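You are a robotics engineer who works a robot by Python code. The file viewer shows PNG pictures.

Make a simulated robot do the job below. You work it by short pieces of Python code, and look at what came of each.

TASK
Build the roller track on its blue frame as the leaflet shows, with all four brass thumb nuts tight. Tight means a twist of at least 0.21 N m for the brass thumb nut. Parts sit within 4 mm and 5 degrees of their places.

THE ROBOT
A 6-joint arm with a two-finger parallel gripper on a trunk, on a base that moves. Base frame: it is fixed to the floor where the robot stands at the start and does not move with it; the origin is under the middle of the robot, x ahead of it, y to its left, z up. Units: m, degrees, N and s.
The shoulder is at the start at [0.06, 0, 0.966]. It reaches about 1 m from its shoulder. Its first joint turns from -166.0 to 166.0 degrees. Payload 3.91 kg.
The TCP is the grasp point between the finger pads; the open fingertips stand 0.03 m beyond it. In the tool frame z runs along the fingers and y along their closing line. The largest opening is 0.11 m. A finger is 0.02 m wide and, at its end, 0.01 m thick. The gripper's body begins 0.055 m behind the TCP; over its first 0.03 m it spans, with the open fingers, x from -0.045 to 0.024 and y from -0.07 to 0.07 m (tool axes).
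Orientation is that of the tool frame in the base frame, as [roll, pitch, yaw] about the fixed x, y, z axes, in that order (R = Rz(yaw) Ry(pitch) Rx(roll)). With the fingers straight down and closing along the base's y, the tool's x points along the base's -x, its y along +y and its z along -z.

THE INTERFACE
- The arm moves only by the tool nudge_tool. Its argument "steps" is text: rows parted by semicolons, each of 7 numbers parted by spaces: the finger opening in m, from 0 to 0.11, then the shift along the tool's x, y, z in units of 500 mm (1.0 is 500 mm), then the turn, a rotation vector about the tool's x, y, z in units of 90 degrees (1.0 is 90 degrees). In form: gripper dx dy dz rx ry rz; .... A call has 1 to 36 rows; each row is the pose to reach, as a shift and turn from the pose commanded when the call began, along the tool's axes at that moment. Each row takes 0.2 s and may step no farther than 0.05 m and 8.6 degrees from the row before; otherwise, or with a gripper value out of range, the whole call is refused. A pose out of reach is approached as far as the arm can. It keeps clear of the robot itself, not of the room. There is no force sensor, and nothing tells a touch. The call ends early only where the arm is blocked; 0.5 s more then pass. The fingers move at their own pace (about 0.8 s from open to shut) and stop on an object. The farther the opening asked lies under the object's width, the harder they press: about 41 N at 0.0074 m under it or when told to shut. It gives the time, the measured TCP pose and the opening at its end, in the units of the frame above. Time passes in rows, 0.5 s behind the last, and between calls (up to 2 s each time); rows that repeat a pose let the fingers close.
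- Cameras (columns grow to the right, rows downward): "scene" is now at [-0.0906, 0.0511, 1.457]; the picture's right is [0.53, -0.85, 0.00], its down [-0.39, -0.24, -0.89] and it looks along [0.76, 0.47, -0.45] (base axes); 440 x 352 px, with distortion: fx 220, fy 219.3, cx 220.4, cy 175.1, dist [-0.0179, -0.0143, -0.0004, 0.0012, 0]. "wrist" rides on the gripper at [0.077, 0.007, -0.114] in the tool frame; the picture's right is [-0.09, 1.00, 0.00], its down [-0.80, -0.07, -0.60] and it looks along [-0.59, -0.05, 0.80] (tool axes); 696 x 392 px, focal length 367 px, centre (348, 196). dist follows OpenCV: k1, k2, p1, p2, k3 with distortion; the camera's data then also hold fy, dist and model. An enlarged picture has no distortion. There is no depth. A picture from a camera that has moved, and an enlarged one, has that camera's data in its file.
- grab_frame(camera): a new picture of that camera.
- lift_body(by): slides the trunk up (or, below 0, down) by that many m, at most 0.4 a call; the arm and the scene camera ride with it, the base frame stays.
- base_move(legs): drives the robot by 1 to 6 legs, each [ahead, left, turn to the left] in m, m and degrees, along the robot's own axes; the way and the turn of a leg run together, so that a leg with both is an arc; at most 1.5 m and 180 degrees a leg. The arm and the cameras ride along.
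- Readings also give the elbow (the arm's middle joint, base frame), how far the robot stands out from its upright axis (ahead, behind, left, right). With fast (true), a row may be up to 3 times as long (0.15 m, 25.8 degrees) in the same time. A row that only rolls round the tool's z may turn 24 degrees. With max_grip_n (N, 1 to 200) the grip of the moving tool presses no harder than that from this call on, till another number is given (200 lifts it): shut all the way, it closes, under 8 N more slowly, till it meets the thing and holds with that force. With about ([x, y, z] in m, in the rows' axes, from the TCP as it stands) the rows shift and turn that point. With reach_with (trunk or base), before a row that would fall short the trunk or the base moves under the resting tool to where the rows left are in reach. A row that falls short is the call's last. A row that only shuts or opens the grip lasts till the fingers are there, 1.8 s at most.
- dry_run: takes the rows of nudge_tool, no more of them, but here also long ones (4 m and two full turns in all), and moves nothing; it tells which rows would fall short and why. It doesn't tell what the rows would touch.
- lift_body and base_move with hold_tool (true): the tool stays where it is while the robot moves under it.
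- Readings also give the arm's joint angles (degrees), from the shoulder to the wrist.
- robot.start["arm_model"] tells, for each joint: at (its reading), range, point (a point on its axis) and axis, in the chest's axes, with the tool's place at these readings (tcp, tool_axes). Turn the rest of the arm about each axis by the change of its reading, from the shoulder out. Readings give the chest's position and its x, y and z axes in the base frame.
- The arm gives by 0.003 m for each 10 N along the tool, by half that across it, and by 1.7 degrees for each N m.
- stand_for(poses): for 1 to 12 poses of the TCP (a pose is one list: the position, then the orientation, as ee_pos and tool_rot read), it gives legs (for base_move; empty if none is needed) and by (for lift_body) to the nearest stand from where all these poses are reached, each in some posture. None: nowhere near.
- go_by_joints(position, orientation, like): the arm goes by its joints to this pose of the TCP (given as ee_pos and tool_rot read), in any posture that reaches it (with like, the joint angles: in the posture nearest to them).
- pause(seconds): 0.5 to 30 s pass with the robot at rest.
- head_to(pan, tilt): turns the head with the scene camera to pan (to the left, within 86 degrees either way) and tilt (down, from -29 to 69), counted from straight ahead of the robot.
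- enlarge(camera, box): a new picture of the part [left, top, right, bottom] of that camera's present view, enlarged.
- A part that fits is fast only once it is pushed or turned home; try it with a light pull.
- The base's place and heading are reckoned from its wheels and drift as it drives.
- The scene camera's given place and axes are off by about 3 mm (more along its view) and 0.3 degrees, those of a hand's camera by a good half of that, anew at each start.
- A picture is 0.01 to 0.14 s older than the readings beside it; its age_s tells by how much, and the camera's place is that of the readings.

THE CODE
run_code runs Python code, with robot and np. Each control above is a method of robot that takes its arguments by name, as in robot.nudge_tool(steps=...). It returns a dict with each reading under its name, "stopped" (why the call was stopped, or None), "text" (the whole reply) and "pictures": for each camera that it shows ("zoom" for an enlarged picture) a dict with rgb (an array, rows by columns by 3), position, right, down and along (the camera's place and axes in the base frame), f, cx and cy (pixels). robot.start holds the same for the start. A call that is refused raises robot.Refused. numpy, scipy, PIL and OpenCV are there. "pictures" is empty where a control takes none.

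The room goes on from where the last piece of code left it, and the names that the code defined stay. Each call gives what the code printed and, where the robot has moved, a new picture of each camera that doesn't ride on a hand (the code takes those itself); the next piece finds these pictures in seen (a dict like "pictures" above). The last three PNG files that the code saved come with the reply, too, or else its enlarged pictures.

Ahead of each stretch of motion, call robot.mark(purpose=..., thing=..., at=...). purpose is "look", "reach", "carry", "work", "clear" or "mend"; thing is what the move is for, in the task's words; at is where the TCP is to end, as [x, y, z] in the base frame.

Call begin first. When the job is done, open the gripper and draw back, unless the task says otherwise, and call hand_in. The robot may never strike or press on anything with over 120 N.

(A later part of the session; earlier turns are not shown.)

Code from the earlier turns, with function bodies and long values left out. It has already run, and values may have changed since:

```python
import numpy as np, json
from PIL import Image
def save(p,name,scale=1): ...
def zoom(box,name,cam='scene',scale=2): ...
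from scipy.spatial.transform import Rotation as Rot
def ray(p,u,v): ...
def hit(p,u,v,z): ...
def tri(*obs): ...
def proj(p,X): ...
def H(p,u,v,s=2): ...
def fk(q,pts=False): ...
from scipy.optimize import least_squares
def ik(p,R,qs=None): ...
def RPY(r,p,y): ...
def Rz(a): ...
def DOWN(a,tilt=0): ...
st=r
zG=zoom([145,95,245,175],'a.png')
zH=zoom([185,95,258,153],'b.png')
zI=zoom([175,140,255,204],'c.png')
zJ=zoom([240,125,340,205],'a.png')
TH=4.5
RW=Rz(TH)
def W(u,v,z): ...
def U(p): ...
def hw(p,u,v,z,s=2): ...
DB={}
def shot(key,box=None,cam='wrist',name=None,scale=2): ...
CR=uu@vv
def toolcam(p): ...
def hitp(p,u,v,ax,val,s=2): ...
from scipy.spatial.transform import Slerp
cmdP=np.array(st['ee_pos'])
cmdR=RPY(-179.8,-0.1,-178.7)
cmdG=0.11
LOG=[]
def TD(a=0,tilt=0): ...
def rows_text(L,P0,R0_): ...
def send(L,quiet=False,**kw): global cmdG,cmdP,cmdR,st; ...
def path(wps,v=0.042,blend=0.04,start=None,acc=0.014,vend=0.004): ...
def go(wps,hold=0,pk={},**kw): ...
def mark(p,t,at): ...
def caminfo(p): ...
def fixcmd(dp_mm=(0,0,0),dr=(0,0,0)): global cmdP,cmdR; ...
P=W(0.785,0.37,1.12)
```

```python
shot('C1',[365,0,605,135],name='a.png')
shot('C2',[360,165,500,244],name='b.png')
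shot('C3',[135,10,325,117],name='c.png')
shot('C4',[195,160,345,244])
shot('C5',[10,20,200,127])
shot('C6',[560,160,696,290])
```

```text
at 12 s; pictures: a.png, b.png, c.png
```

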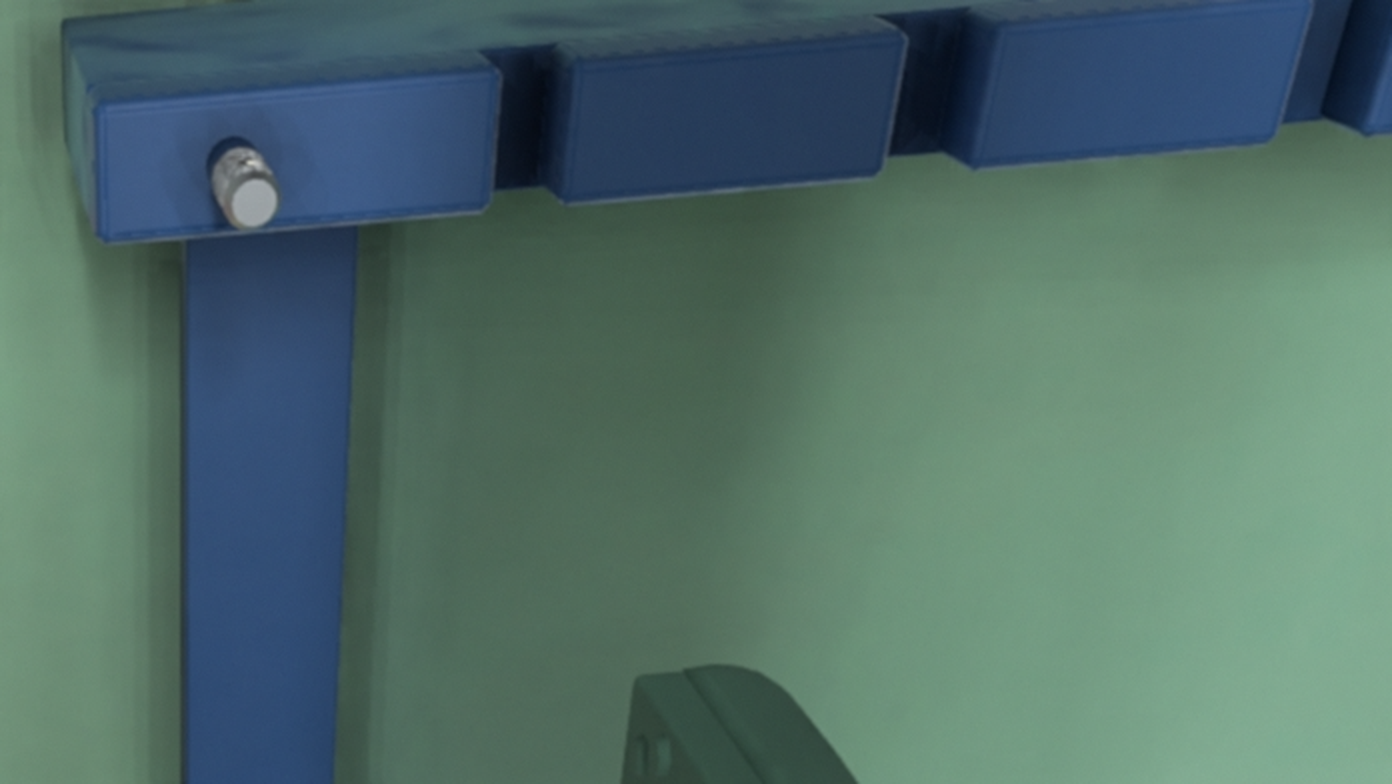

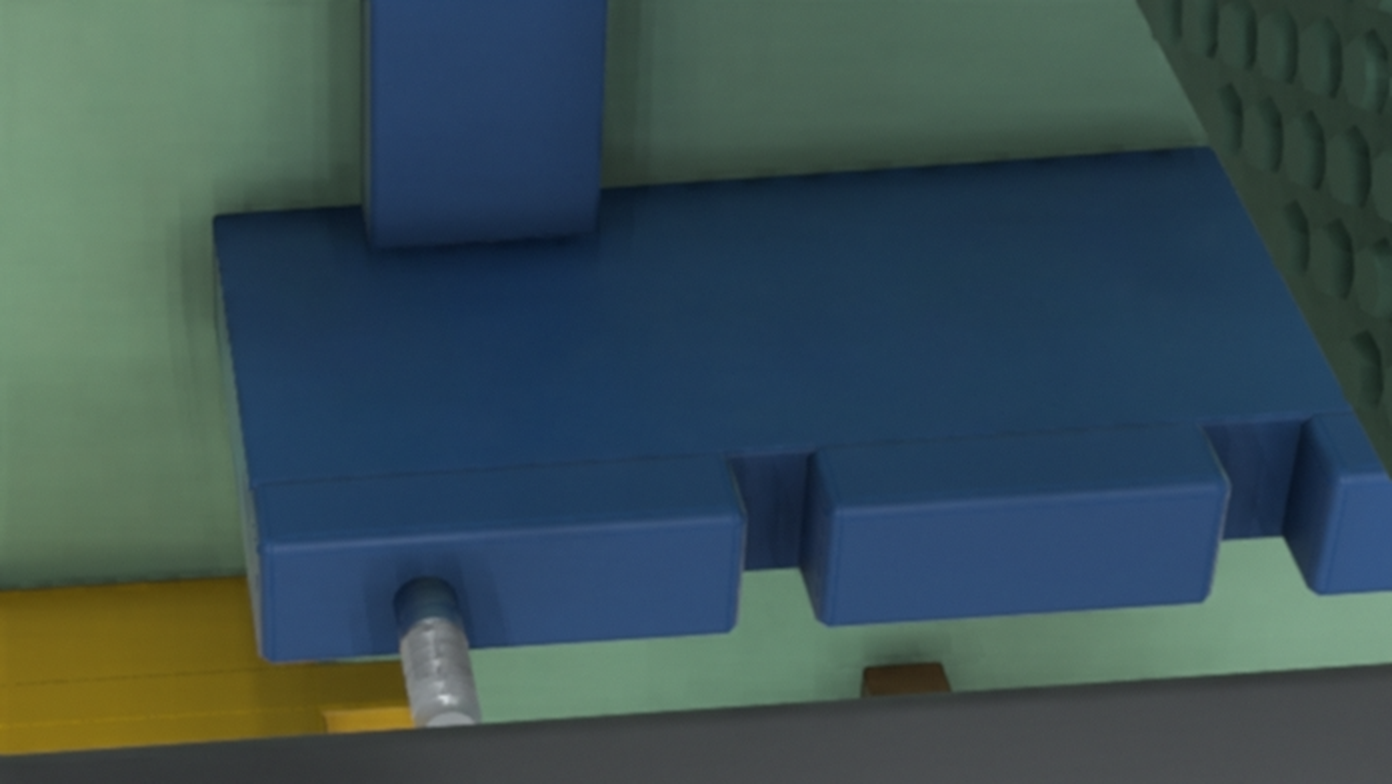

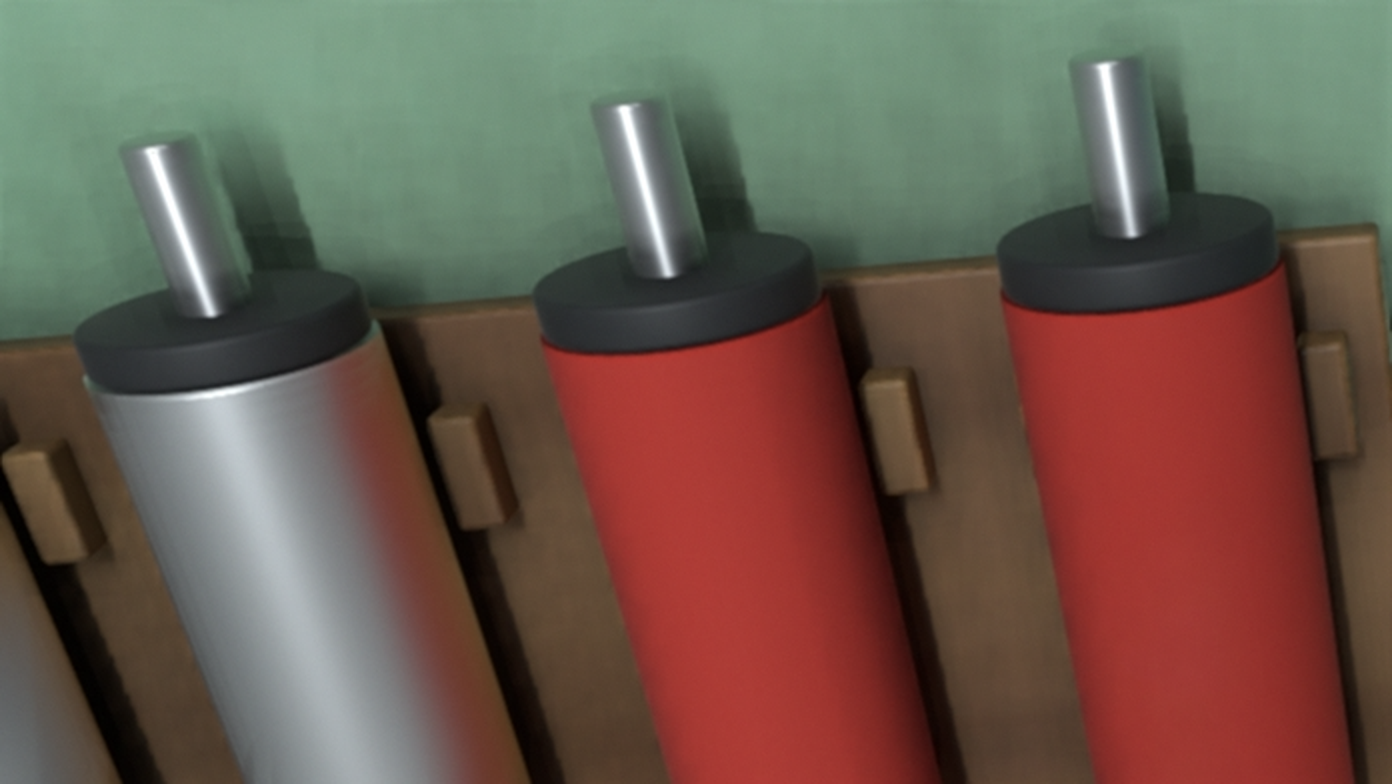

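```python
save(DB['C4'],'a.png',2);save(DB['C5'],'b.png',2);save(DB['C6'],'c.png',2)
```

```text
at 12 s; pictures: a.png, b.png, c.png
```

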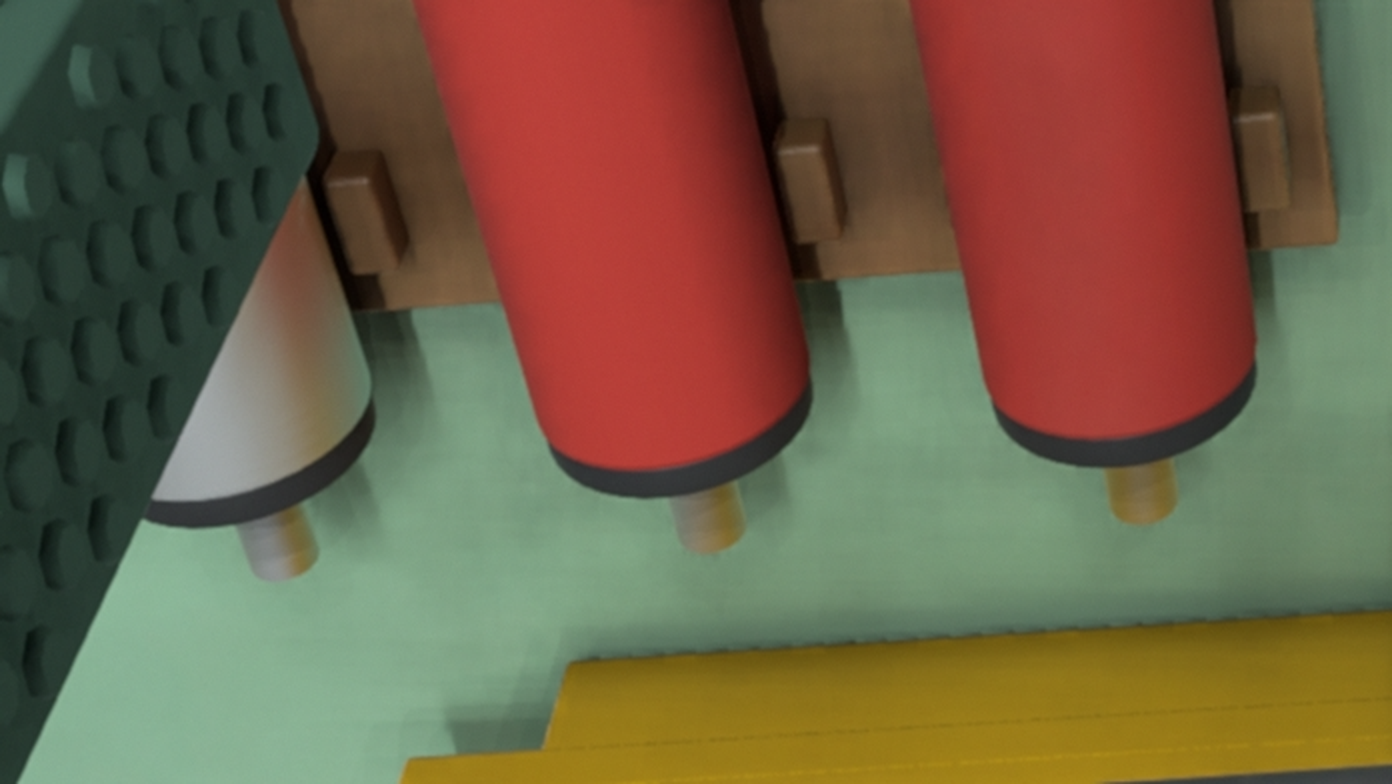

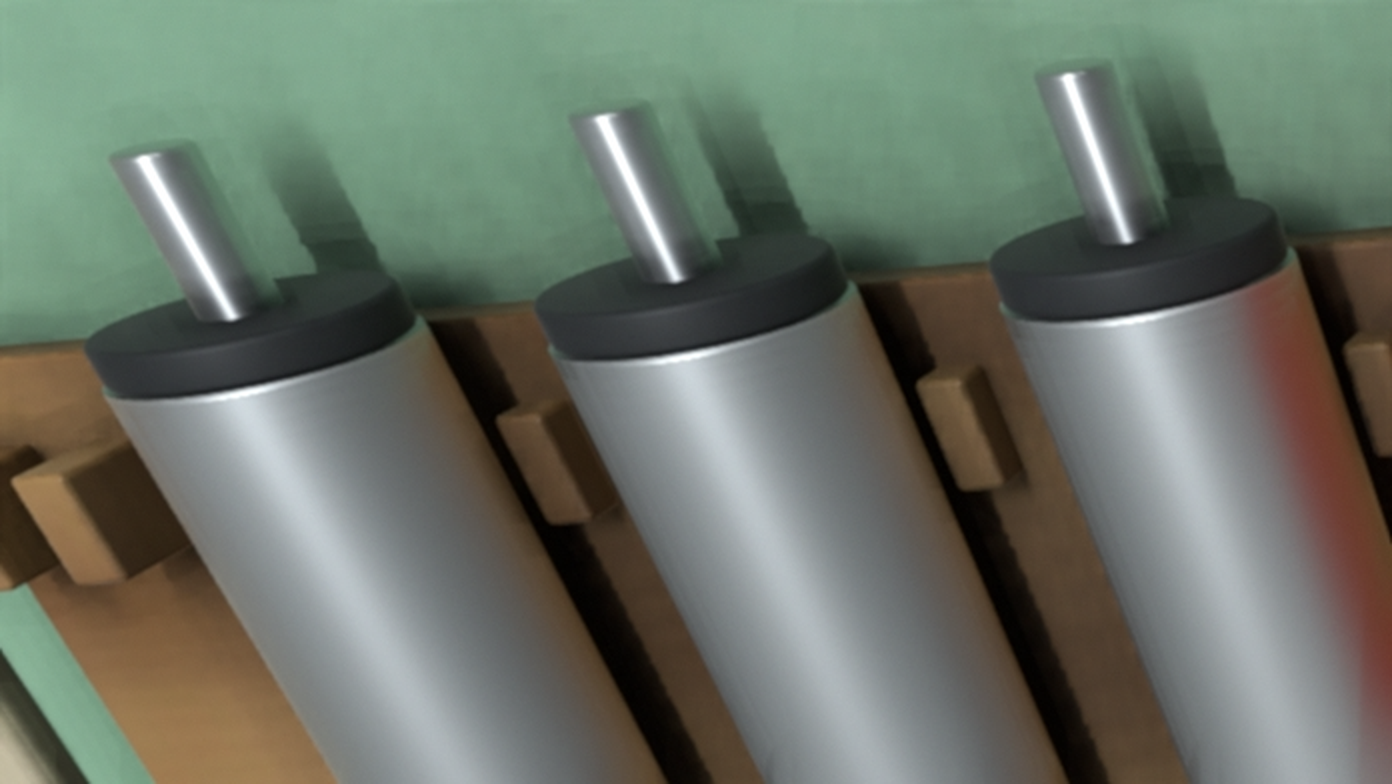

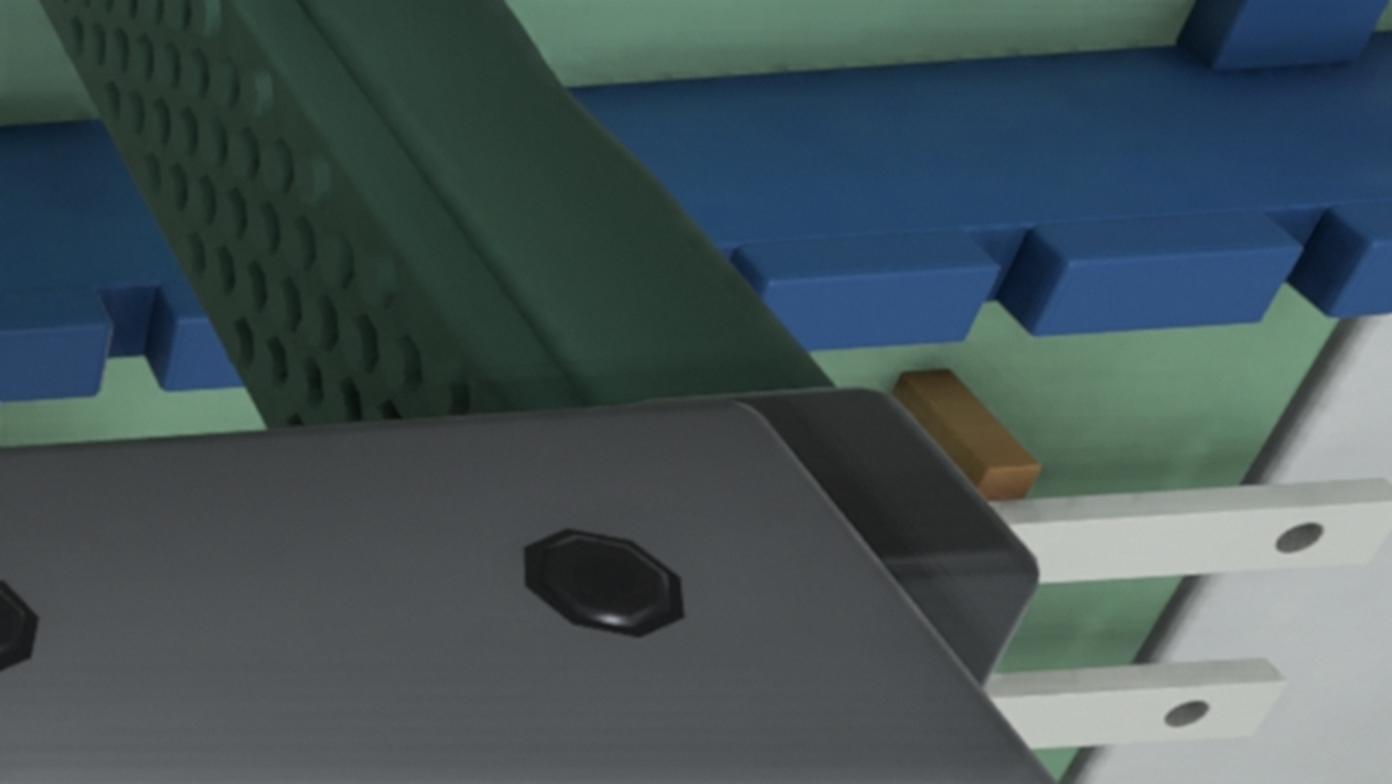

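```python
for k,p in dict(zG=zG,zH=zH,zI=zI,zJ=zJ).items(): DB[k]=dict(p,cam='scene')
def view(k): return {'zG':'S2','zH':'S2','zI':'S2','zJ':'S2','S3a':'S3','S3b':'S3'}.get(k) or DB[k].get('view') or k[0]
PAR={}  # name:(init,sigma)
def par(n,x,s): PAR[n]=(x,s)
for n,x,s in [('fu',0.891,.02),('fv',0.602,.02),('fy',0,.03),('zt',0.84,.01),('A',0.11,.01),('T',0.018,.01),('L',0.2015,.01),('H',0.07,.01),('D',0.012,.01),('p',0.056,.01),('s',0.011,.01),('Bs',0.182,.01),('Hs',0.024,.01),
  ('R',0.019,.005),('Rc',0.0185,.005),('Lb',0.093,.01),('Lc',0.098,.01),('Lp',0.118,.01),('r',0.005,.002),('zc',0.026,.005)]: par(n,x,s)
for i,v in enumerate([0.3155,0.2535,0.191,0.129,0.067]): par(f'ru{i}',0.891,.02);par(f'rv{i}',v,.02);par(f'ry{i}',0,.03)
for j in range(3): par(f'wt{j}',0,0.0015);par(f'wr{j}',0,np.radians(0.17));par(f'st{j}',0,0.003);par(f'sr{j}',0,np.radians(0.3))
SIGV=(0.0005,0.07)
def camc(k,m):
    p=DB[k];Rc=np.array([p['right'],p['down'],p['along']]).T;a,_,b=np.linalg.svd(Rc);Rc=a@b;c=p['cam'][0];vw=view(k)
    t=np.array([m[f'{c}t{j}']+m.get(f'{vw}_t{j}',0) for j in range(3)]);r=np.array([m[f'{c}r{j}']+m.get(f'{vw}_r{j}',0) for j in range(3)])
    R2=RW.T@Rc@Rot.from_rotvec(r).as_matrix()
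    return dict(position=RW.T@(p['position']+Rc@t),right=R2[:,0],down=R2[:,1],along=R2[:,2],f=p['f'],cx=p['cx'],cy=p['cy'])
def F(m,a,b,h): c,s=np.cos(m['fy']),np.sin(m['fy']);return np.array([m['fu']+c*a-s*b,m['fv']+s*a+c*b,m['zt']+h])
def slotb(m,i): return (3.5-i)*m['p']
def RL(m,i,a): return np.array([m[f'ru{i}']+a*np.cos(m[f'ry{i}']),m[f'rv{i}']+a*np.sin(m[f'ry{i}']),m['zt']+m['zc']])
OBS=[]
def pt(k,uv,fn,s=2): OBS.append((k,'p',uv,fn,s))
def ln(k,uv,fn,s=1.5): OBS.append((k,'l',uv,fn,s))
def sil(k,uv,fn,s=1.5): OBS.append((k,'s',uv,fn,s))
def cir(k,uv,fn,s=2): OBS.append((k,'c',uv,fn,s))
tt_=np.linspace(0,2*np.pi,361)
def circle(c,n,r):
    n=n/np.linalg.norm(n);a=np.cross(n,[0,0,1.] if abs(n[2])<.9 else [1.,0,0]);a/=np.linalg.norm(a);b=np.cross(n,a)
    return c+r*(np.outer(np.cos(tt_),a)+np.outer(np.sin(tt_),b))
def px(u): return (np.array(u,float)+0.5)/2   # saved pictures are twice the size
def res1(o,m,cams):
    k,t,uv,fn,s=o;c=cams[k];x=px(uv);g=fn(m)
    if t=='p': return (proj(c,g)[0]-x)*2/s
    if t=='l':
        a,b=proj(c,np.array(g));d=(b-a)/np.linalg.norm(b-a);return [(d[0]*(x-a)[1]-d[1]*(x-a)[0])*2/s]
    if t=='s':
        a,b,r=g;o_,d=ray(c,*x);n=np.cross(d,b-a);n/=np.linalg.norm(n);dist=abs(n@(a-o_))
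        n2=np.cross(n,b-a);dep=(n2@(a-o_))/(n2@d)
        return [(dist-r)/dep*c['f']*2/s]
    if t=='c':
        q=proj(c,circle(*g));i=np.argmin(((q[:-1]-x)**2).sum(1));a,b=q[i-1 if i else -2],q[i+1];d=(b-a)/np.linalg.norm(b-a)
        return [(d[0]*(x-q[i])[1]-d[1]*(x-q[i])[0])*2/s]
M={}
def solve(show=True,thr=2.5):
    global M,COV
    for k in set(o[0] for o in OBS):
        vw=view(k)
        for j in range(3):
            if f'{vw}_t{j}' not in PAR: par(f'{vw}_t{j}',0,SIGV[0]);par(f'{vw}_r{j}',0,np.radians(SIGV[1]))
    names=list(PAR);x0=np.array([PAR[n][0] for n in names],float);sg=np.array([PAR[n][1] for n in names]);ks=set(o[0] for o in OBS)
    def f(y):
        m=dict(zip(names,x0+y*sg));cams={k:camc(k,m) for k in ks}
        r=np.concatenate([res1(o,m,cams) for o in OBS]);r=np.sign(r)*np.sqrt(8*(np.sqrt(1+r*r/4)-1))
        return np.r_[r,y]
    y0=np.array([(M.get(n,x0[i])-x0[i])/sg[i] for i,n in enumerate(names)])
    s=least_squares(f,y0,diff_step=None,max_nfev=25,ftol=1e-5);M=dict(zip(names,x0+s.x*sg))
    sd=np.sqrt(np.diag(np.linalg.inv(s.jac.T@s.jac)))*sg;COV=dict(zip(names,sd))
    cams={k:camc(k,M) for k in ks}
    print('cost',s.cost*2,'n',len(s.fun)-len(names))
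    for o in OBS:
        r=np.array(res1(o,M,cams))
        if np.abs(r).max()>thr: print('big',o[:3],(r*o[4]).round(1))
    if show: print(', '.join(f'{n}={M[n]*1000:.1f}±{COV[n]*1000:.1f}' for n in names if show is True or any(n.startswith(x) for x in show)))
stud=lambda sa,sb,top=1:(lambda m:F(m,sa*m['A'],sb*m['Bs'],m['H']+top*m['Hs']))
for k,uv,sa,sb in [('B1',(138,221),-1,-1),('C1',(253,202),-1,-1),('zI',(590,484),-1,-1),('B3',(1163,690),1,1),('A1',(1023,204),1,1),('S3a',(217,329),1,1),('zH',(514,517),1,-1),('S3b',(84,293),-1,1)]: pt(k,uv,stud(sa,sb),1.5)
cor=lambda sa,sb:(lambda m:F(m,sa*m['A']-m['T']/2,sb*m['L'],0))
for k,uv,sa,sb in [('B3',(1149,196),1,1),('A1',(1160,85),1,1),('S3a',(232,477),1,1),('C2',(214,216),1,-1),('zI',(625,161),1,-1),('C1',(63,21),-1,-1),('B1',(355,44),-1,-1),('zI',(640,656),-1,-1),('S3b',(112,429),-1,1)]: pt(k,uv,cor(sa,sb),2.5)
sb_=lambda sa,face,i,side:(lambda m:F(m,sa*m['A']+face*m['T']/2,slotb(m,i)+side*m['s']/2,m['H']-m['D']))
for k,uv,a in [('B3',(693,604),(1,1,1,-1)),('B3',(775,599),(1,1,1,1)),('B3',(235,638),(1,1,2,-1)),('B2',(1127,597),(1,1,3,-1)),('B2',(738,626),(1,1,4,-1)),('B2',(354,655),(1,1,5,-1)),('C2',(800,568),(1,1,6,1)),('C2',(1285,537),(1,1,5,1)),
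   ('C1',(545,187),(-1,1,6,1)),('C1',(942,152),(-1,1,5,1)),('C1',(1324,120),(-1,1,4,1)),('B1',(892,173),(-1,1,5,-1)),('B1',(1241,138),(-1,1,4,-1)),('B1',(549,208),(-1,1,6,-1)),('C6',(997,301),(1,1,2,1)),('C6',(1288,283),(1,1,1,1)),('A1',(697,264),(1,1,2,-1))][:-1]: pt(k,uv,sb_(*a),2.5)
for k,uv,a in [('B3',(731,481),(1,-1,1,0)),('B3',(272,513),(1,-1,2,0)),('B2',(1150,487),(1,-1,3,0)),('B2',(755,519),(1,-1,4,0)),('B2',(361,549),(1,-1,5,0)),('C2',(772,454),(1,-1,6,0)),('C2',(1255,421),(1,-1,5,0)),('C1',(517,48),(-1,-1,6,0)),('C1',(923,11),(-1,-1,5,0))]: pt(k,uv,sb_(*a),2.5)
top=lambda sa:(lambda m:(F(m,sa*m['A']+m['T']/2-0.0003,-.2,m['H']-0.0003),F(m,sa*m['A']+m['T']/2-0.0003,.2,m['H']-0.0003)))
for k,uv,sa in [('C1',(300,228),-1),('C1',(720,190),-1),('C1',(1120,156),-1),('B1',(350,239),-1),('B1',(720,204),-1),('B1',(1090,167),-1),('B2',(570,686),1),('B2',(970,655),1),('B3',(510,673),1),('B3',(950,642),1),('C2',(600,638),1),('C2',(1020,613),1),('A1',(620,286),1),('A1',(240,342),1),('zI',(530,500),-1),('S3b',(290,307),-1),('S3a',(280,352),1),('zH',(300,548),1)]: ln(k,uv,top(sa))
ax=lambda i,r:(lambda m:(RL(m,i,-.1),RL(m,i,.1),m[r]))
ci=lambda i,sg,l,r:(lambda m:(RL(m,i,sg*m[l]),RL(m,i,.1)-RL(m,i,0),m[r]))
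for k,i,uvs in [('C3',0,[(1004,310),(1095,780),(1286,275),(1350,780)]),('C4',0,[(912,2),(988,390),(1213,2),(1254,340)]),('C3',1,[(545,355),(672,780),(831,305),(940,780)]),('C4',1,[(414,2),(543,425),(729,2),(807,355)]),
   ('C3',2,[(90,395),(245,780),(384,335),(527,780)]),('C4',2,[(308,190),(368,370)]),('C5',3,[(555,365),(772,780),(860,295),(1063,780)]),('C5',4,[(110,410),(336,780),(430,325),(665,780)])]:
    for uv in uvs: sil(k,uv,ax(i,'R'),2)
for k,i,sg,uvs in [('C3',0,-1,[(1100,315),(1200,301)]),('C3',1,-1,[(620,353),(740,338)]),('C3',2,-1,[(160,394),(280,375)]),('C5',3,-1,[(620,361),(750,338)]),('C5',4,-1,[(170,399),(310,373)]),('C4',0,1,[(1090,439),(1180,425)]),('C4',1,1,[(630,470),(730,453)]),('C4',2,1,[(190,502),(290,478)])]:
    for uv in uvs: cir(k,uv,ci(i,sg,'Lb','R'),1.5)
for k,i,sg,uvs in [('C3',0,-1,[(1200,194),(1050,213),(998,255),(1273,218)]),('C3',1,-1,[(750,232),(590,256),(534,296)]),('C3',2,-1,[(300,270),(130,299),(75,340)]),('C4',0,1,[(1100,467),(1200,445)]),('C4',1,1,[(650,498),(750,471)]),('C4',2,1,[(200,527),(310,493)])]:
    for uv in uvs: cir(k,uv,ci(i,sg,'Lc','Rc'),1.5)
for k,i,sg,uv in [('C4',0,1,(1142,524)),('C4',1,1,(710,553)),('C4',2,1,(280,580)),('C3',0,-1,(1105,62)),('C3',1,-1,(628,104)),('C3',2,-1,(158,146))]: cir(k,uv,ci(i,sg,'Lp','r'),2.5)
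for k,i,uv in [('C3',0,(1081,140)),('C3',0,(1158,140)),('C4',0,(1108,490)),('C4',0,(1176,490))]: sil(k,uv,ax(i,'r'),2)
for i,uv in enumerate(((153,620),(304,621),(455,621),(605,621),(756,622))): pt('zJ',uv,(lambda i:lambda m:RL(m,i,-m['Lp']))(i),2)
for i,uv in enumerate(((110,192),(238,193),(367,194),(495,194),(623,195))): cir('zJ',uv,ci(i,1,'Lp','r'),2)
solve()
```

```text
cost 160.24465447480782 n 189
big ('B3', 'p', (693, 604)) [-6.9  2.6]
big ('C2', 'p', (800, 568)) [14.6 -0.8]
big ('C2', 'p', (1285, 537)) [-10.    0.9]
big ('C1', 'p', (545, 187)) [ 7.6 -1.3]
big ('C1', 'p', (942, 152)) [-8.4  1. ]
big ('C1', 'p', (517, 48)) [8.7 1.7]
fu=895.7±1.5, fv=604.1±1.5, fy=-3.3±1.6, zt=835.9±1.7, A=110.3±0.2, T=19.1±0.2, L=205.1±0.4, H=68.4±0.4, D=11.4±0.2, p=56.6±0.1, s=11.7±0.3, Bs=185.6±0.3, Hs=22.9±0.3, R=18.7±0.1, Rc=18.1±0.1, Lb=91.9±0.4, Lc=97.0±0.4, Lp=118.1±0.5, r=4.7±0.1, zc=29.1±1.6, ru0=893.3±1.7, rv0=313.7±1.5, ry0=-4.7±1.8, ru1=893.0±1.8, rv1=252.2±1.6, ry1=-5.6±2.1, ru2=892.8±1.8, rv2=190.5±1.8, ry2=-6.8±2.3, ru3=892.8±1.8, rv3=129.2±2.0, ry3=-1.6±5.8, ru4=892.6±1.9, rv4=67.3±2.2, ry4=-2.3±6.4, wt0=0.2±1.4, wr0=-3.9±1.5, st0=1.1±2.0, sr0=0.4±2.2, wt1=-0.0±1.4, wr1=2.4±1.4, st1=-0.2±1.9, sr1=0.3±2.3, wt2=-0.8±1.4, wr2=0.5±1.4, st2=2.7±1.9, sr2=0.1±2.0, S2_t0=0.1±0.5, S2_r0=0.3±1.0, S2_t1=-0.0±0.5, S2_r1=0.2±1.0, S2_t2=0.1±0.5, S2_r2=0.1±1.1, C_t0=-0.2±0.5, C_r0=-0.5±1.0, C_t1=-0.3±0.4, C_r1=0.5±1.0, C_t2=0.2±0.4, C_r2=-0.5±0.9, S3_t0=-0.1±0.5, S3_r0=-0.3±1.0, S3_t1=-0.0±0.5, S3_r1=-0.2±1.0, S3_t2=0.0±0.5, S3_r2=-0.1±1.2, A_t0=-0.2±0.5, A_r0=0.4±1.1, A_t1=-0.0±0.5, A_r1=-0.6±1.1, A_t2=-0.1±0.5, A_r2=-0.1±1.1, B_t0=0.4±0.4, B_r0=-0.6±0.9, B_t1=0.3±0.4, B_r1=0.5±0.9, B_t2=-0.2±0.4, B_r2=0.6±0.9
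at 12 s; pictures: none, as the robot has not moved
```

```python
par('s6',0.010,.01);par('b6',-0.1415,.005)
def slotb(m,i): return (3.5-i)*m['p'] if i<6 else m['b6']
def sw(m,i): return m['s'] if i<6 else m['s6']
sb_=lambda sa,face,i,side:(lambda m:F(m,sa*m['A']+face*m['T']/2,slotb(m,i)+side*sw(m,i)/2,m['H']-m['D']))
rep={('C2',(800,568)):(1,1,6,1),('C1',(545,187)):(-1,1,6,1),('B1',(549,208)):(-1,1,6,-1)}
OBS[:]=[(o[0],o[1],o[2],sb_(*rep[(o[0],o[2])]),o[4]) if (o[0],o[2]) in rep else o for o in OBS]
solve(show=['f','zt','A','T','L','H','D','p','s','b6','Bs','R','r','zc','w'])
from PIL import ImageDraw
def overlay(k,name,segs=(),pts=(),scale=2,cam=None):
    p=DB[k];im=Image.fromarray(p['rgb']).resize((p['rgb'].shape[1]*scale,p['rgb'].shape[0]*scale),Image.LANCZOS);d=ImageDraw.Draw(im);c=cam or camc(k,M)
    for s in segs:
        q=proj(c,np.array(s))*scale-0.5; d.line([tuple(x) for x in q],fill=(255,255,0),width=1)
    for s in pts:
        x,y=proj(c,s)[0]*scale-0.5; d.line([(x-6,y),(x+6,y)],fill=(255,0,255));d.line([(x,y-6),(x,y+6)],fill=(255,0,255))
    im.save(name)
def framesegs(m):
    S=[]
    for sa in (-1,1):
        for face in (-1,1):
            a=sa*m['A']+face*m['T']/2;l=[F(m,a,m['L'],0),F(m,a,m['L'],m['H'])]
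            for i in range(1,7):
                b=slotb(m,i);s=sw(m,i)/2;l+=[F(m,a,b+s,m['H']),F(m,a,b+s,m['H']-m['D']),F(m,a,b-s,m['H']-m['D']),F(m,a,b-s,m['H'])]
            S.append(l+[F(m,a,-m['L'],m['H']),F(m,a,-m['L'],0),F(m,a,m['L'],0)])
        for sb in (-1,1):
            for t in (0,1): S.append(circle(stud(sa,sb,t)(m),np.array([0,0,1.]),0.0037))
    return S
overlay('B3','a.png',framesegs(M));overlay('C1','b.png',framesegs(M))
```

```text
cost 105.84869244007551 n 189
big ('B3', 'p', (693, 604)) [-12.7   3. ]
fu=895.5±1.5, fv=604.4±1.5, fy=-3.3±1.6, zt=835.7±1.7, A=110.3±0.2, T=19.1±0.2, L=205.1±0.4, H=68.5±0.4, D=11.4±0.2, p=56.3±0.1, s=12.2±0.3, Bs=185.6±0.3, Hs=22.9±0.3, R=18.7±0.1, Rc=18.1±0.1, Lb=91.7±0.4, Lc=96.9±0.4, Lp=118.0±0.5, r=4.7±0.1, zc=29.5±1.6, ru0=892.8±1.7, rv0=313.9±1.5, ry0=-4.8±1.8, ru1=892.5±1.8, rv1=252.4±1.6, ry1=-5.6±2.1, ru2=892.3±1.8, rv2=190.8±1.7, ry2=-6.8±2.3, ru3=892.3±1.8, rv3=129.5±2.0, ry3=-1.8±5.9, ru4=892.0±1.8, rv4=67.7±2.2, ry4=-2.6±6.5, wt0=0.2±1.4, wr0=-3.3±1.5, st0=1.0±2.0, sr0=-0.1±2.2, wt1=-0.1±1.4, wr1=2.7±1.4, st1=-0.4±1.9, sr1=0.2±2.3, wt2=-0.7±1.4, wr2=0.7±1.4, st2=2.6±1.9, sr2=-0.0±2.0, A_t0=-0.2±0.5, A_r0=0.4±1.1, A_t1=-0.0±0.5, A_r1=-0.5±1.1, A_t2=-0.1±0.5, A_r2=-0.1±1.1, s6=10.1±0.5, b6=-142.4±0.3
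at 12 s; pictures: a.png, b.png
```

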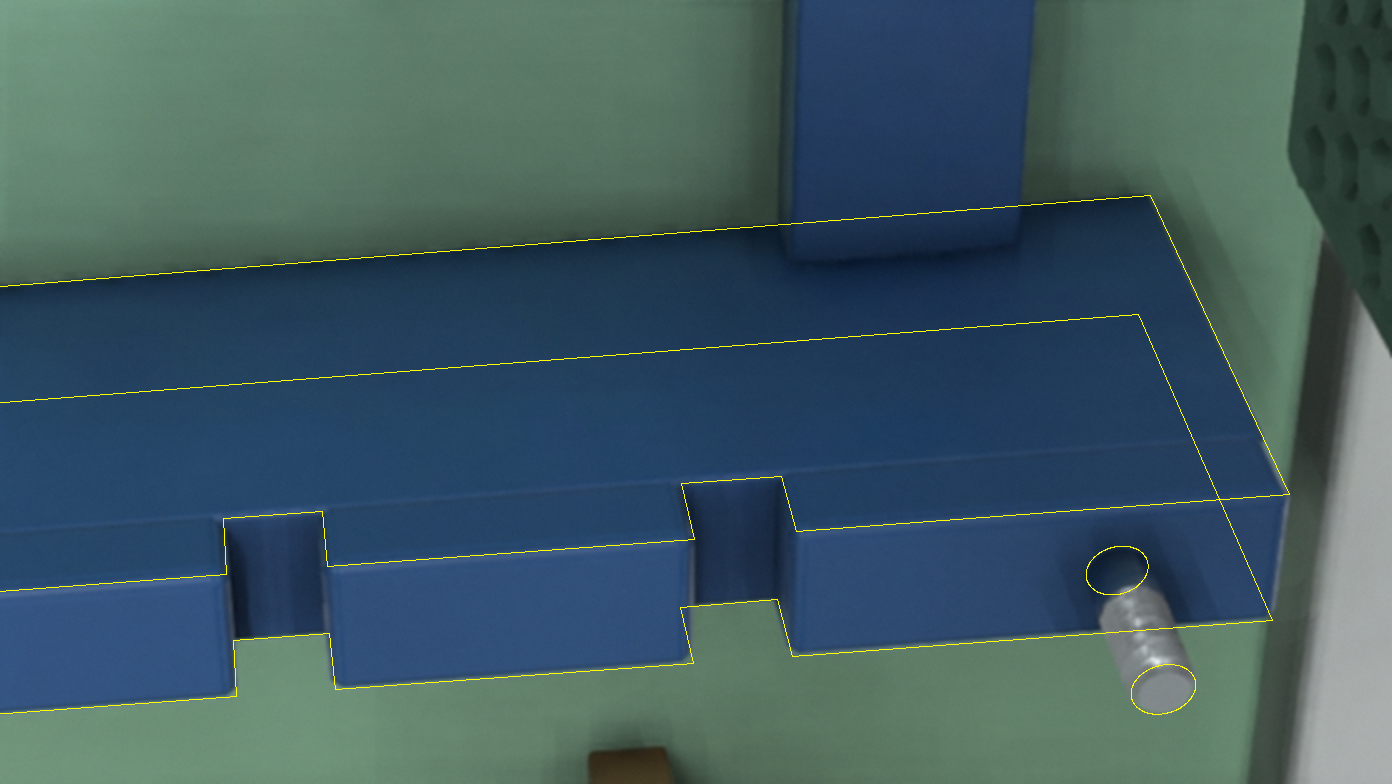

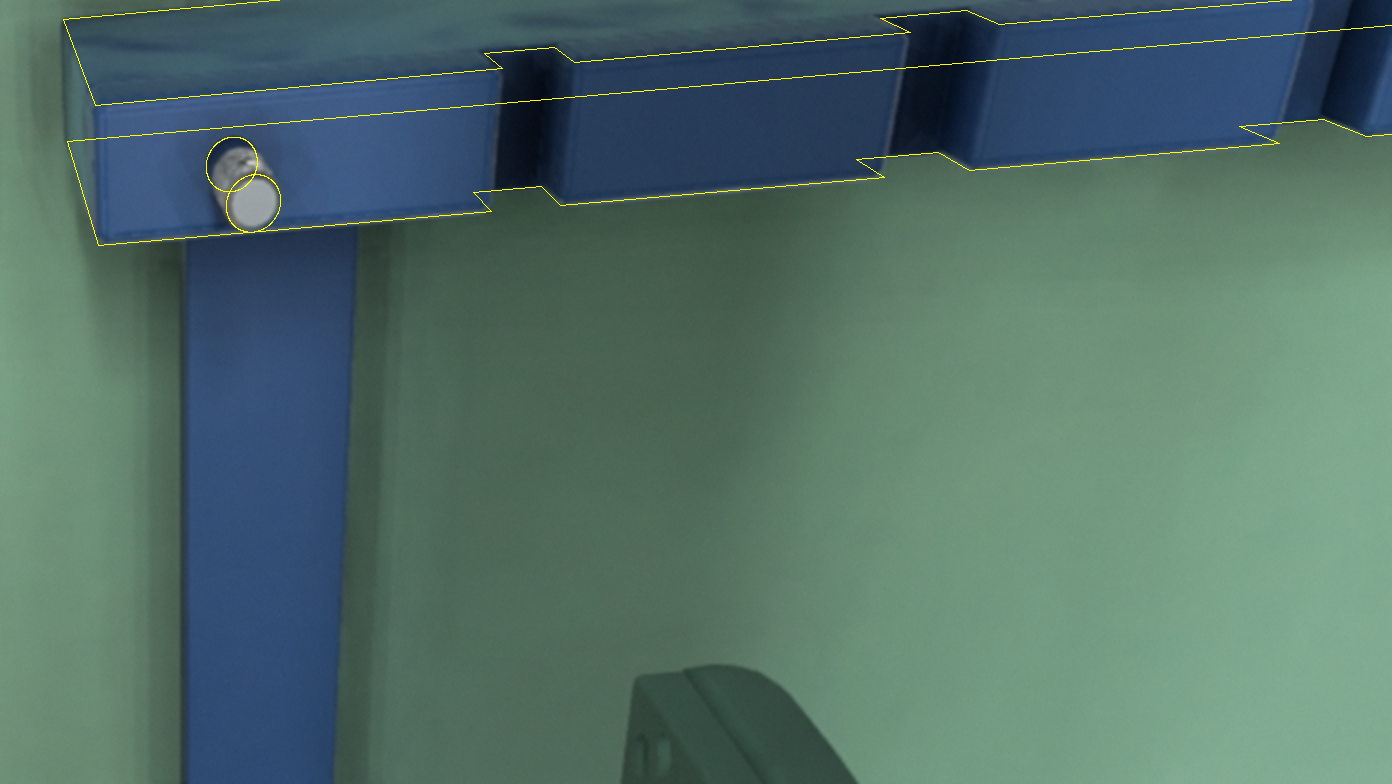

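```python
OBS[:]=[o for o in OBS if (o[0],o[2])!=('B3',(693,604))]
solve(show=['f','zt','ru','rv'])
fixcmd((0.5,0,0.5),(0.05,-0.1,0.1))
GZ=0.019  # TCP above the roller's axis
def roller_pose(i): return RW@(RL(M,i,0)+[0,0,GZ])
G=roller_pose(2);RG_=TD(-0.3)
mark('reach','grey roller',G)
go([(G+[0,0,0.10],RG_,0.05),(G,RG_,0.05,0.022)])
shot('D0',name='a.png');print(caminfo(DB['D0']))
shot('S4a',[110,100,250,212],'scene','b.png')
```

```text
cost 88.50576811928144 n 187
fu=895.6±1.5, fv=604.4±1.5, fy=-3.3±1.6, zt=835.6±1.7, ru0=892.8±1.7, rv0=313.9±1.5, ru1=892.6±1.8, rv1=252.4±1.6, ru2=892.3±1.8, rv2=190.8±1.7, ru3=892.3±1.8, rv3=129.5±2.0, ru4=892.1±1.8, rv4=67.6±2.2
t 15.8 uvz [0.8916 0.1894 0.8856] err mm [-0.7 -1.3  1.5] deg [ 0.   0.3 -0.1] w 0.0503 q [26.7, 48.0, 0.0, 99.0, -0.5, 33.1, -26.1] cz 1.0949  
(array([ 0.076 ,  0.0077, -0.1133]), array([ 0.3389, -0.0487, -0.2018]))
at 16 s; pictures: scene, a.png, b.png
```

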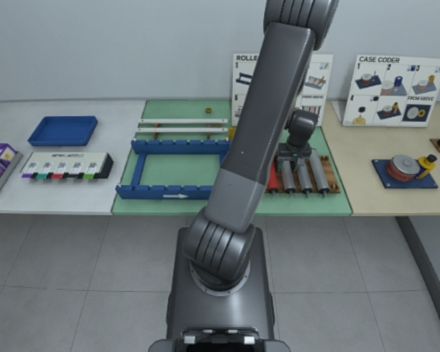

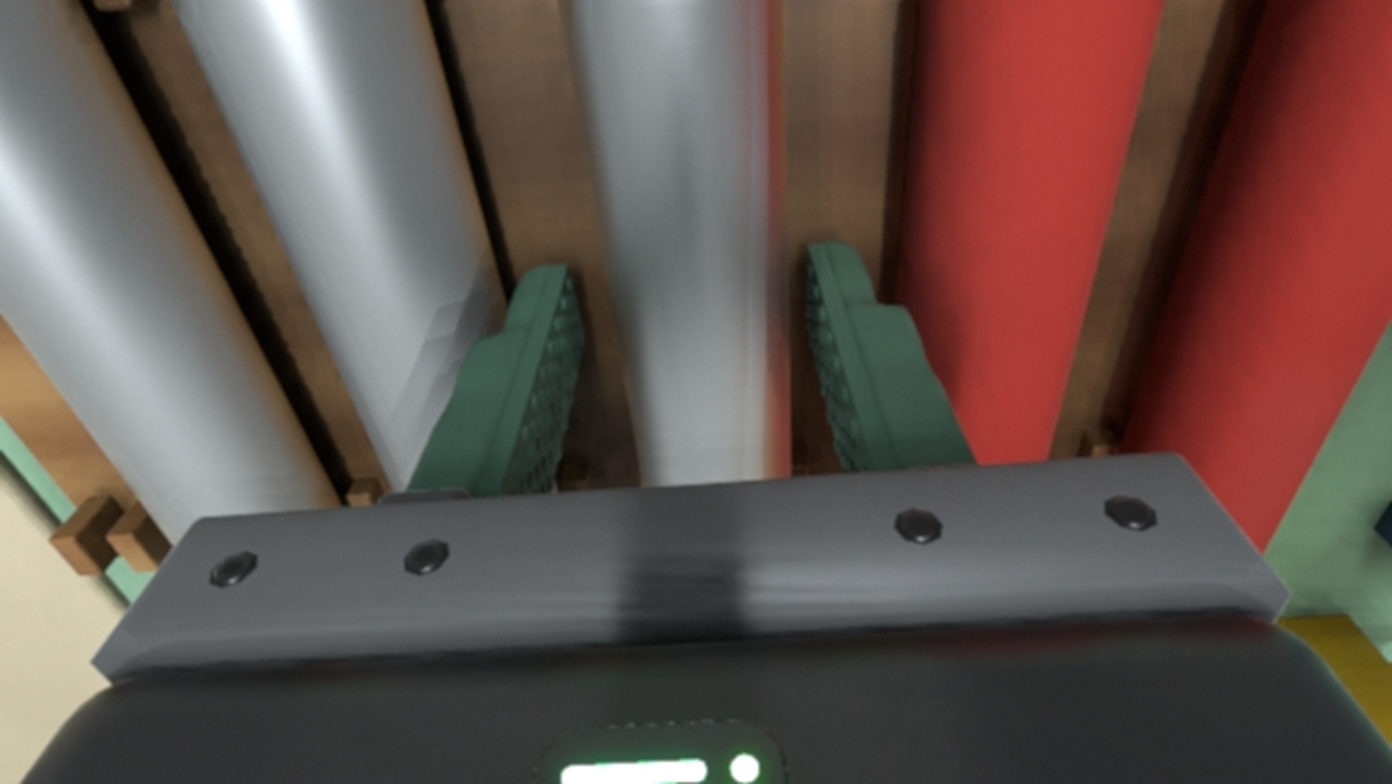

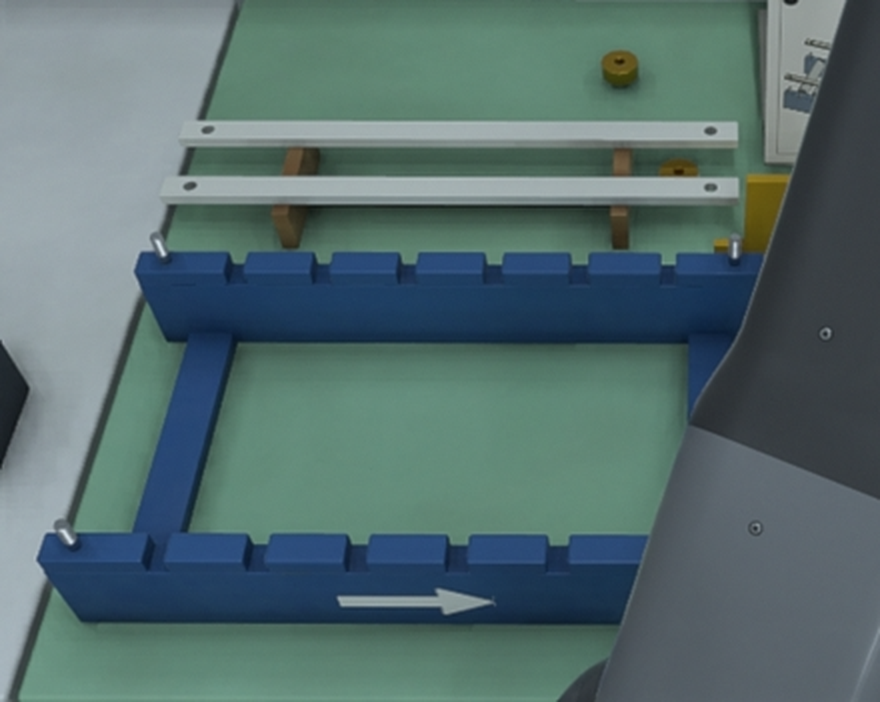

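```python
for i,uvs in [(2,[(574,10),(610,280),(640,480),(781,10),(786,240),(791,470)]),(1,[(1162,5),(1052,455)]),(3,[(175,5),(388,470),(425,5),(500,290)]),(0,[(1390,322),(1265,550)]),(4,[(2,318),(160,530),(337,500)])]:
    for uv in uvs: sil('D0',uv,ax(i,'R'),3)
solve(show=['f','zt','zc','ru','rv','ry','w'])
def slot_pose(i): return RW@(F(M,0,slotb(M,i),M['H']-M['D']+M['r'])+[0,0,GZ])
print(U(slot_pose(1)),U(roller_pose(2)))
def grip(g,n=1,**kw): return send([(cmdP,cmdR,g)]*n,**kw)
mark('reach','grey roller',cmdP)
grip(0.027)
shot('D1',name='a.png');DB['D1']['view']='D1';print(caminfo(DB['D1']))
```

```text
cost 118.68408537135565 n 204
big ('D0', 's', (574, 10)) [-12.7]
fu=895.1±1.5, fv=605.1±1.5, fy=-3.4±1.6, zt=835.2±1.6, zc=27.0±1.1, ru0=893.6±1.6, rv0=314.5±1.4, ry0=-4.2±1.8, ru1=893.3±1.6, rv1=252.7±1.4, ry1=-4.6±2.1, ru2=893.0±1.6, rv2=190.9±1.5, ry2=-5.7±2.2, ru3=893.1±1.7, rv3=129.6±1.6, ry3=1.0±4.7, ru4=892.8±1.7, rv4=67.4±1.6, ry4=-0.0±5.1, wt0=-0.0±1.4, wr0=-2.3±1.4, wt1=-0.1±1.4, wr1=4.0±1.3, wt2=-0.7±1.4, wr2=1.1±1.3
[0.8956 0.7457 0.9161] [0.893  0.1909 0.8812]
t 16.6 uvz [0.8932 0.1909 0.8855] err mm [0.9 0.1 1.4] deg [-0.1  0.3  0. ] w 0.0372 q [26.7, 48.0, 0.0, 99.0, -0.3, 33.3, -26.2] cz 1.0948  
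(array([ 0.0782,  0.0058, -0.1161]), array([-0.0014,  0.14  ,  0.0344]))
at 17 s; pictures: scene, a.png
```

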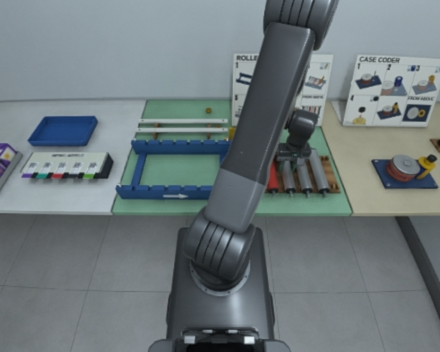

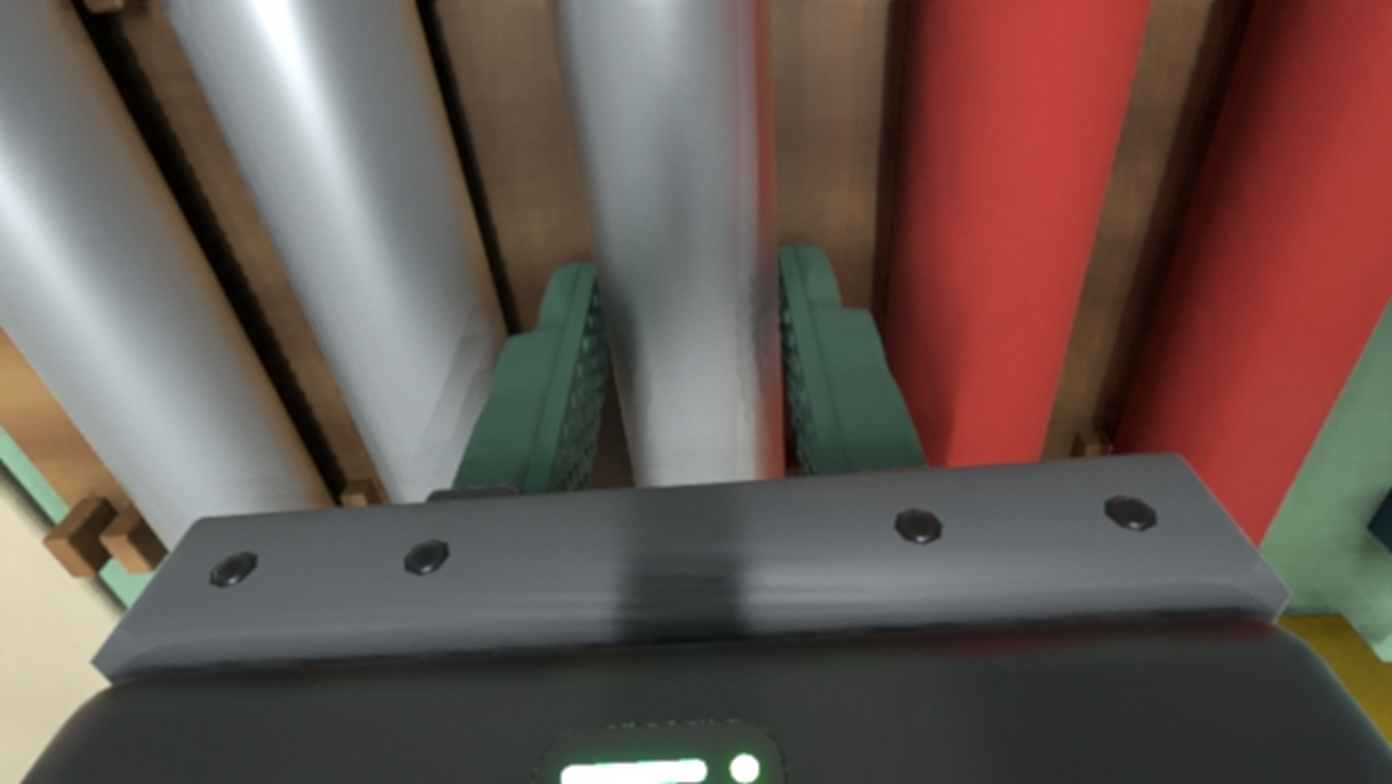

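```python
SIGV=(0.0008,0.11)
for n in list(PAR):
    if '_t' in n: PAR[n]=(0,SIGV[0])
    if '_r' in n: PAR[n]=(0,np.radians(SIGV[1]))
solve(show=['f','zt','zc','ru','rv','ry','w'])
fixcmd((0,-0.5,1.0),(0,0.1,0))
GZ=0.022
S=slot_pose(1);RS=TD(-0.2)
mark('carry','grey roller',S)
go([(np.r_[cmdP[:2],1.0],None,None,0.03),(np.r_[S[:2],1.0],RS,None),(S+[0,0,0.022],RS,None,0.022)],pk=dict(blend=0.05))
shot('E0',name='a.png');print(caminfo(DB['E0']))
shot('S5a',[105,125,205,205],'scene','b.png');DB['S5a']['view']='S5'
```

```text
cost 110.57469453160382 n 204
big ('D0', 's', (574, 10)) [-12.]
fu=895.2±1.5, fv=605.0±1.5, fy=-3.2±2.0, zt=835.1±1.7, zc=27.3±1.4, ru0=893.5±1.7, rv0=314.4±1.5, ry0=-4.2±2.1, ru1=893.2±1.7, rv1=252.7±1.5, ry1=-4.8±2.4, ru2=893.0±1.8, rv2=190.8±1.6, ry2=-6.0±2.5, ru3=893.0±1.8, rv3=129.4±1.7, ry3=-0.4±4.9, ru4=892.8±1.9, rv4=67.2±1.8, ry4=-2.3±5.5, wt0=0.1±1.4, wr0=-2.3±1.6, wt1=-0.1±1.4, wr1=3.4±1.7, wt2=-0.7±1.4, wr2=0.8±1.7
t 22.2 uvz [0.8942 0.7464 0.94  ] err mm [-1.4  0.8 -1. ] deg [-0.2  0.3 -0.1] w 0.0372 q [-47.2, 43.3, 0.0, 93.7, 0.2, 43.3, 47.4] cz 1.0955  
(array([ 0.0787,  0.0075, -0.1138]), array([ 0.1744, -0.0168, -0.0709]))
at 22 s; pictures: scene, a.png, b.png
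```

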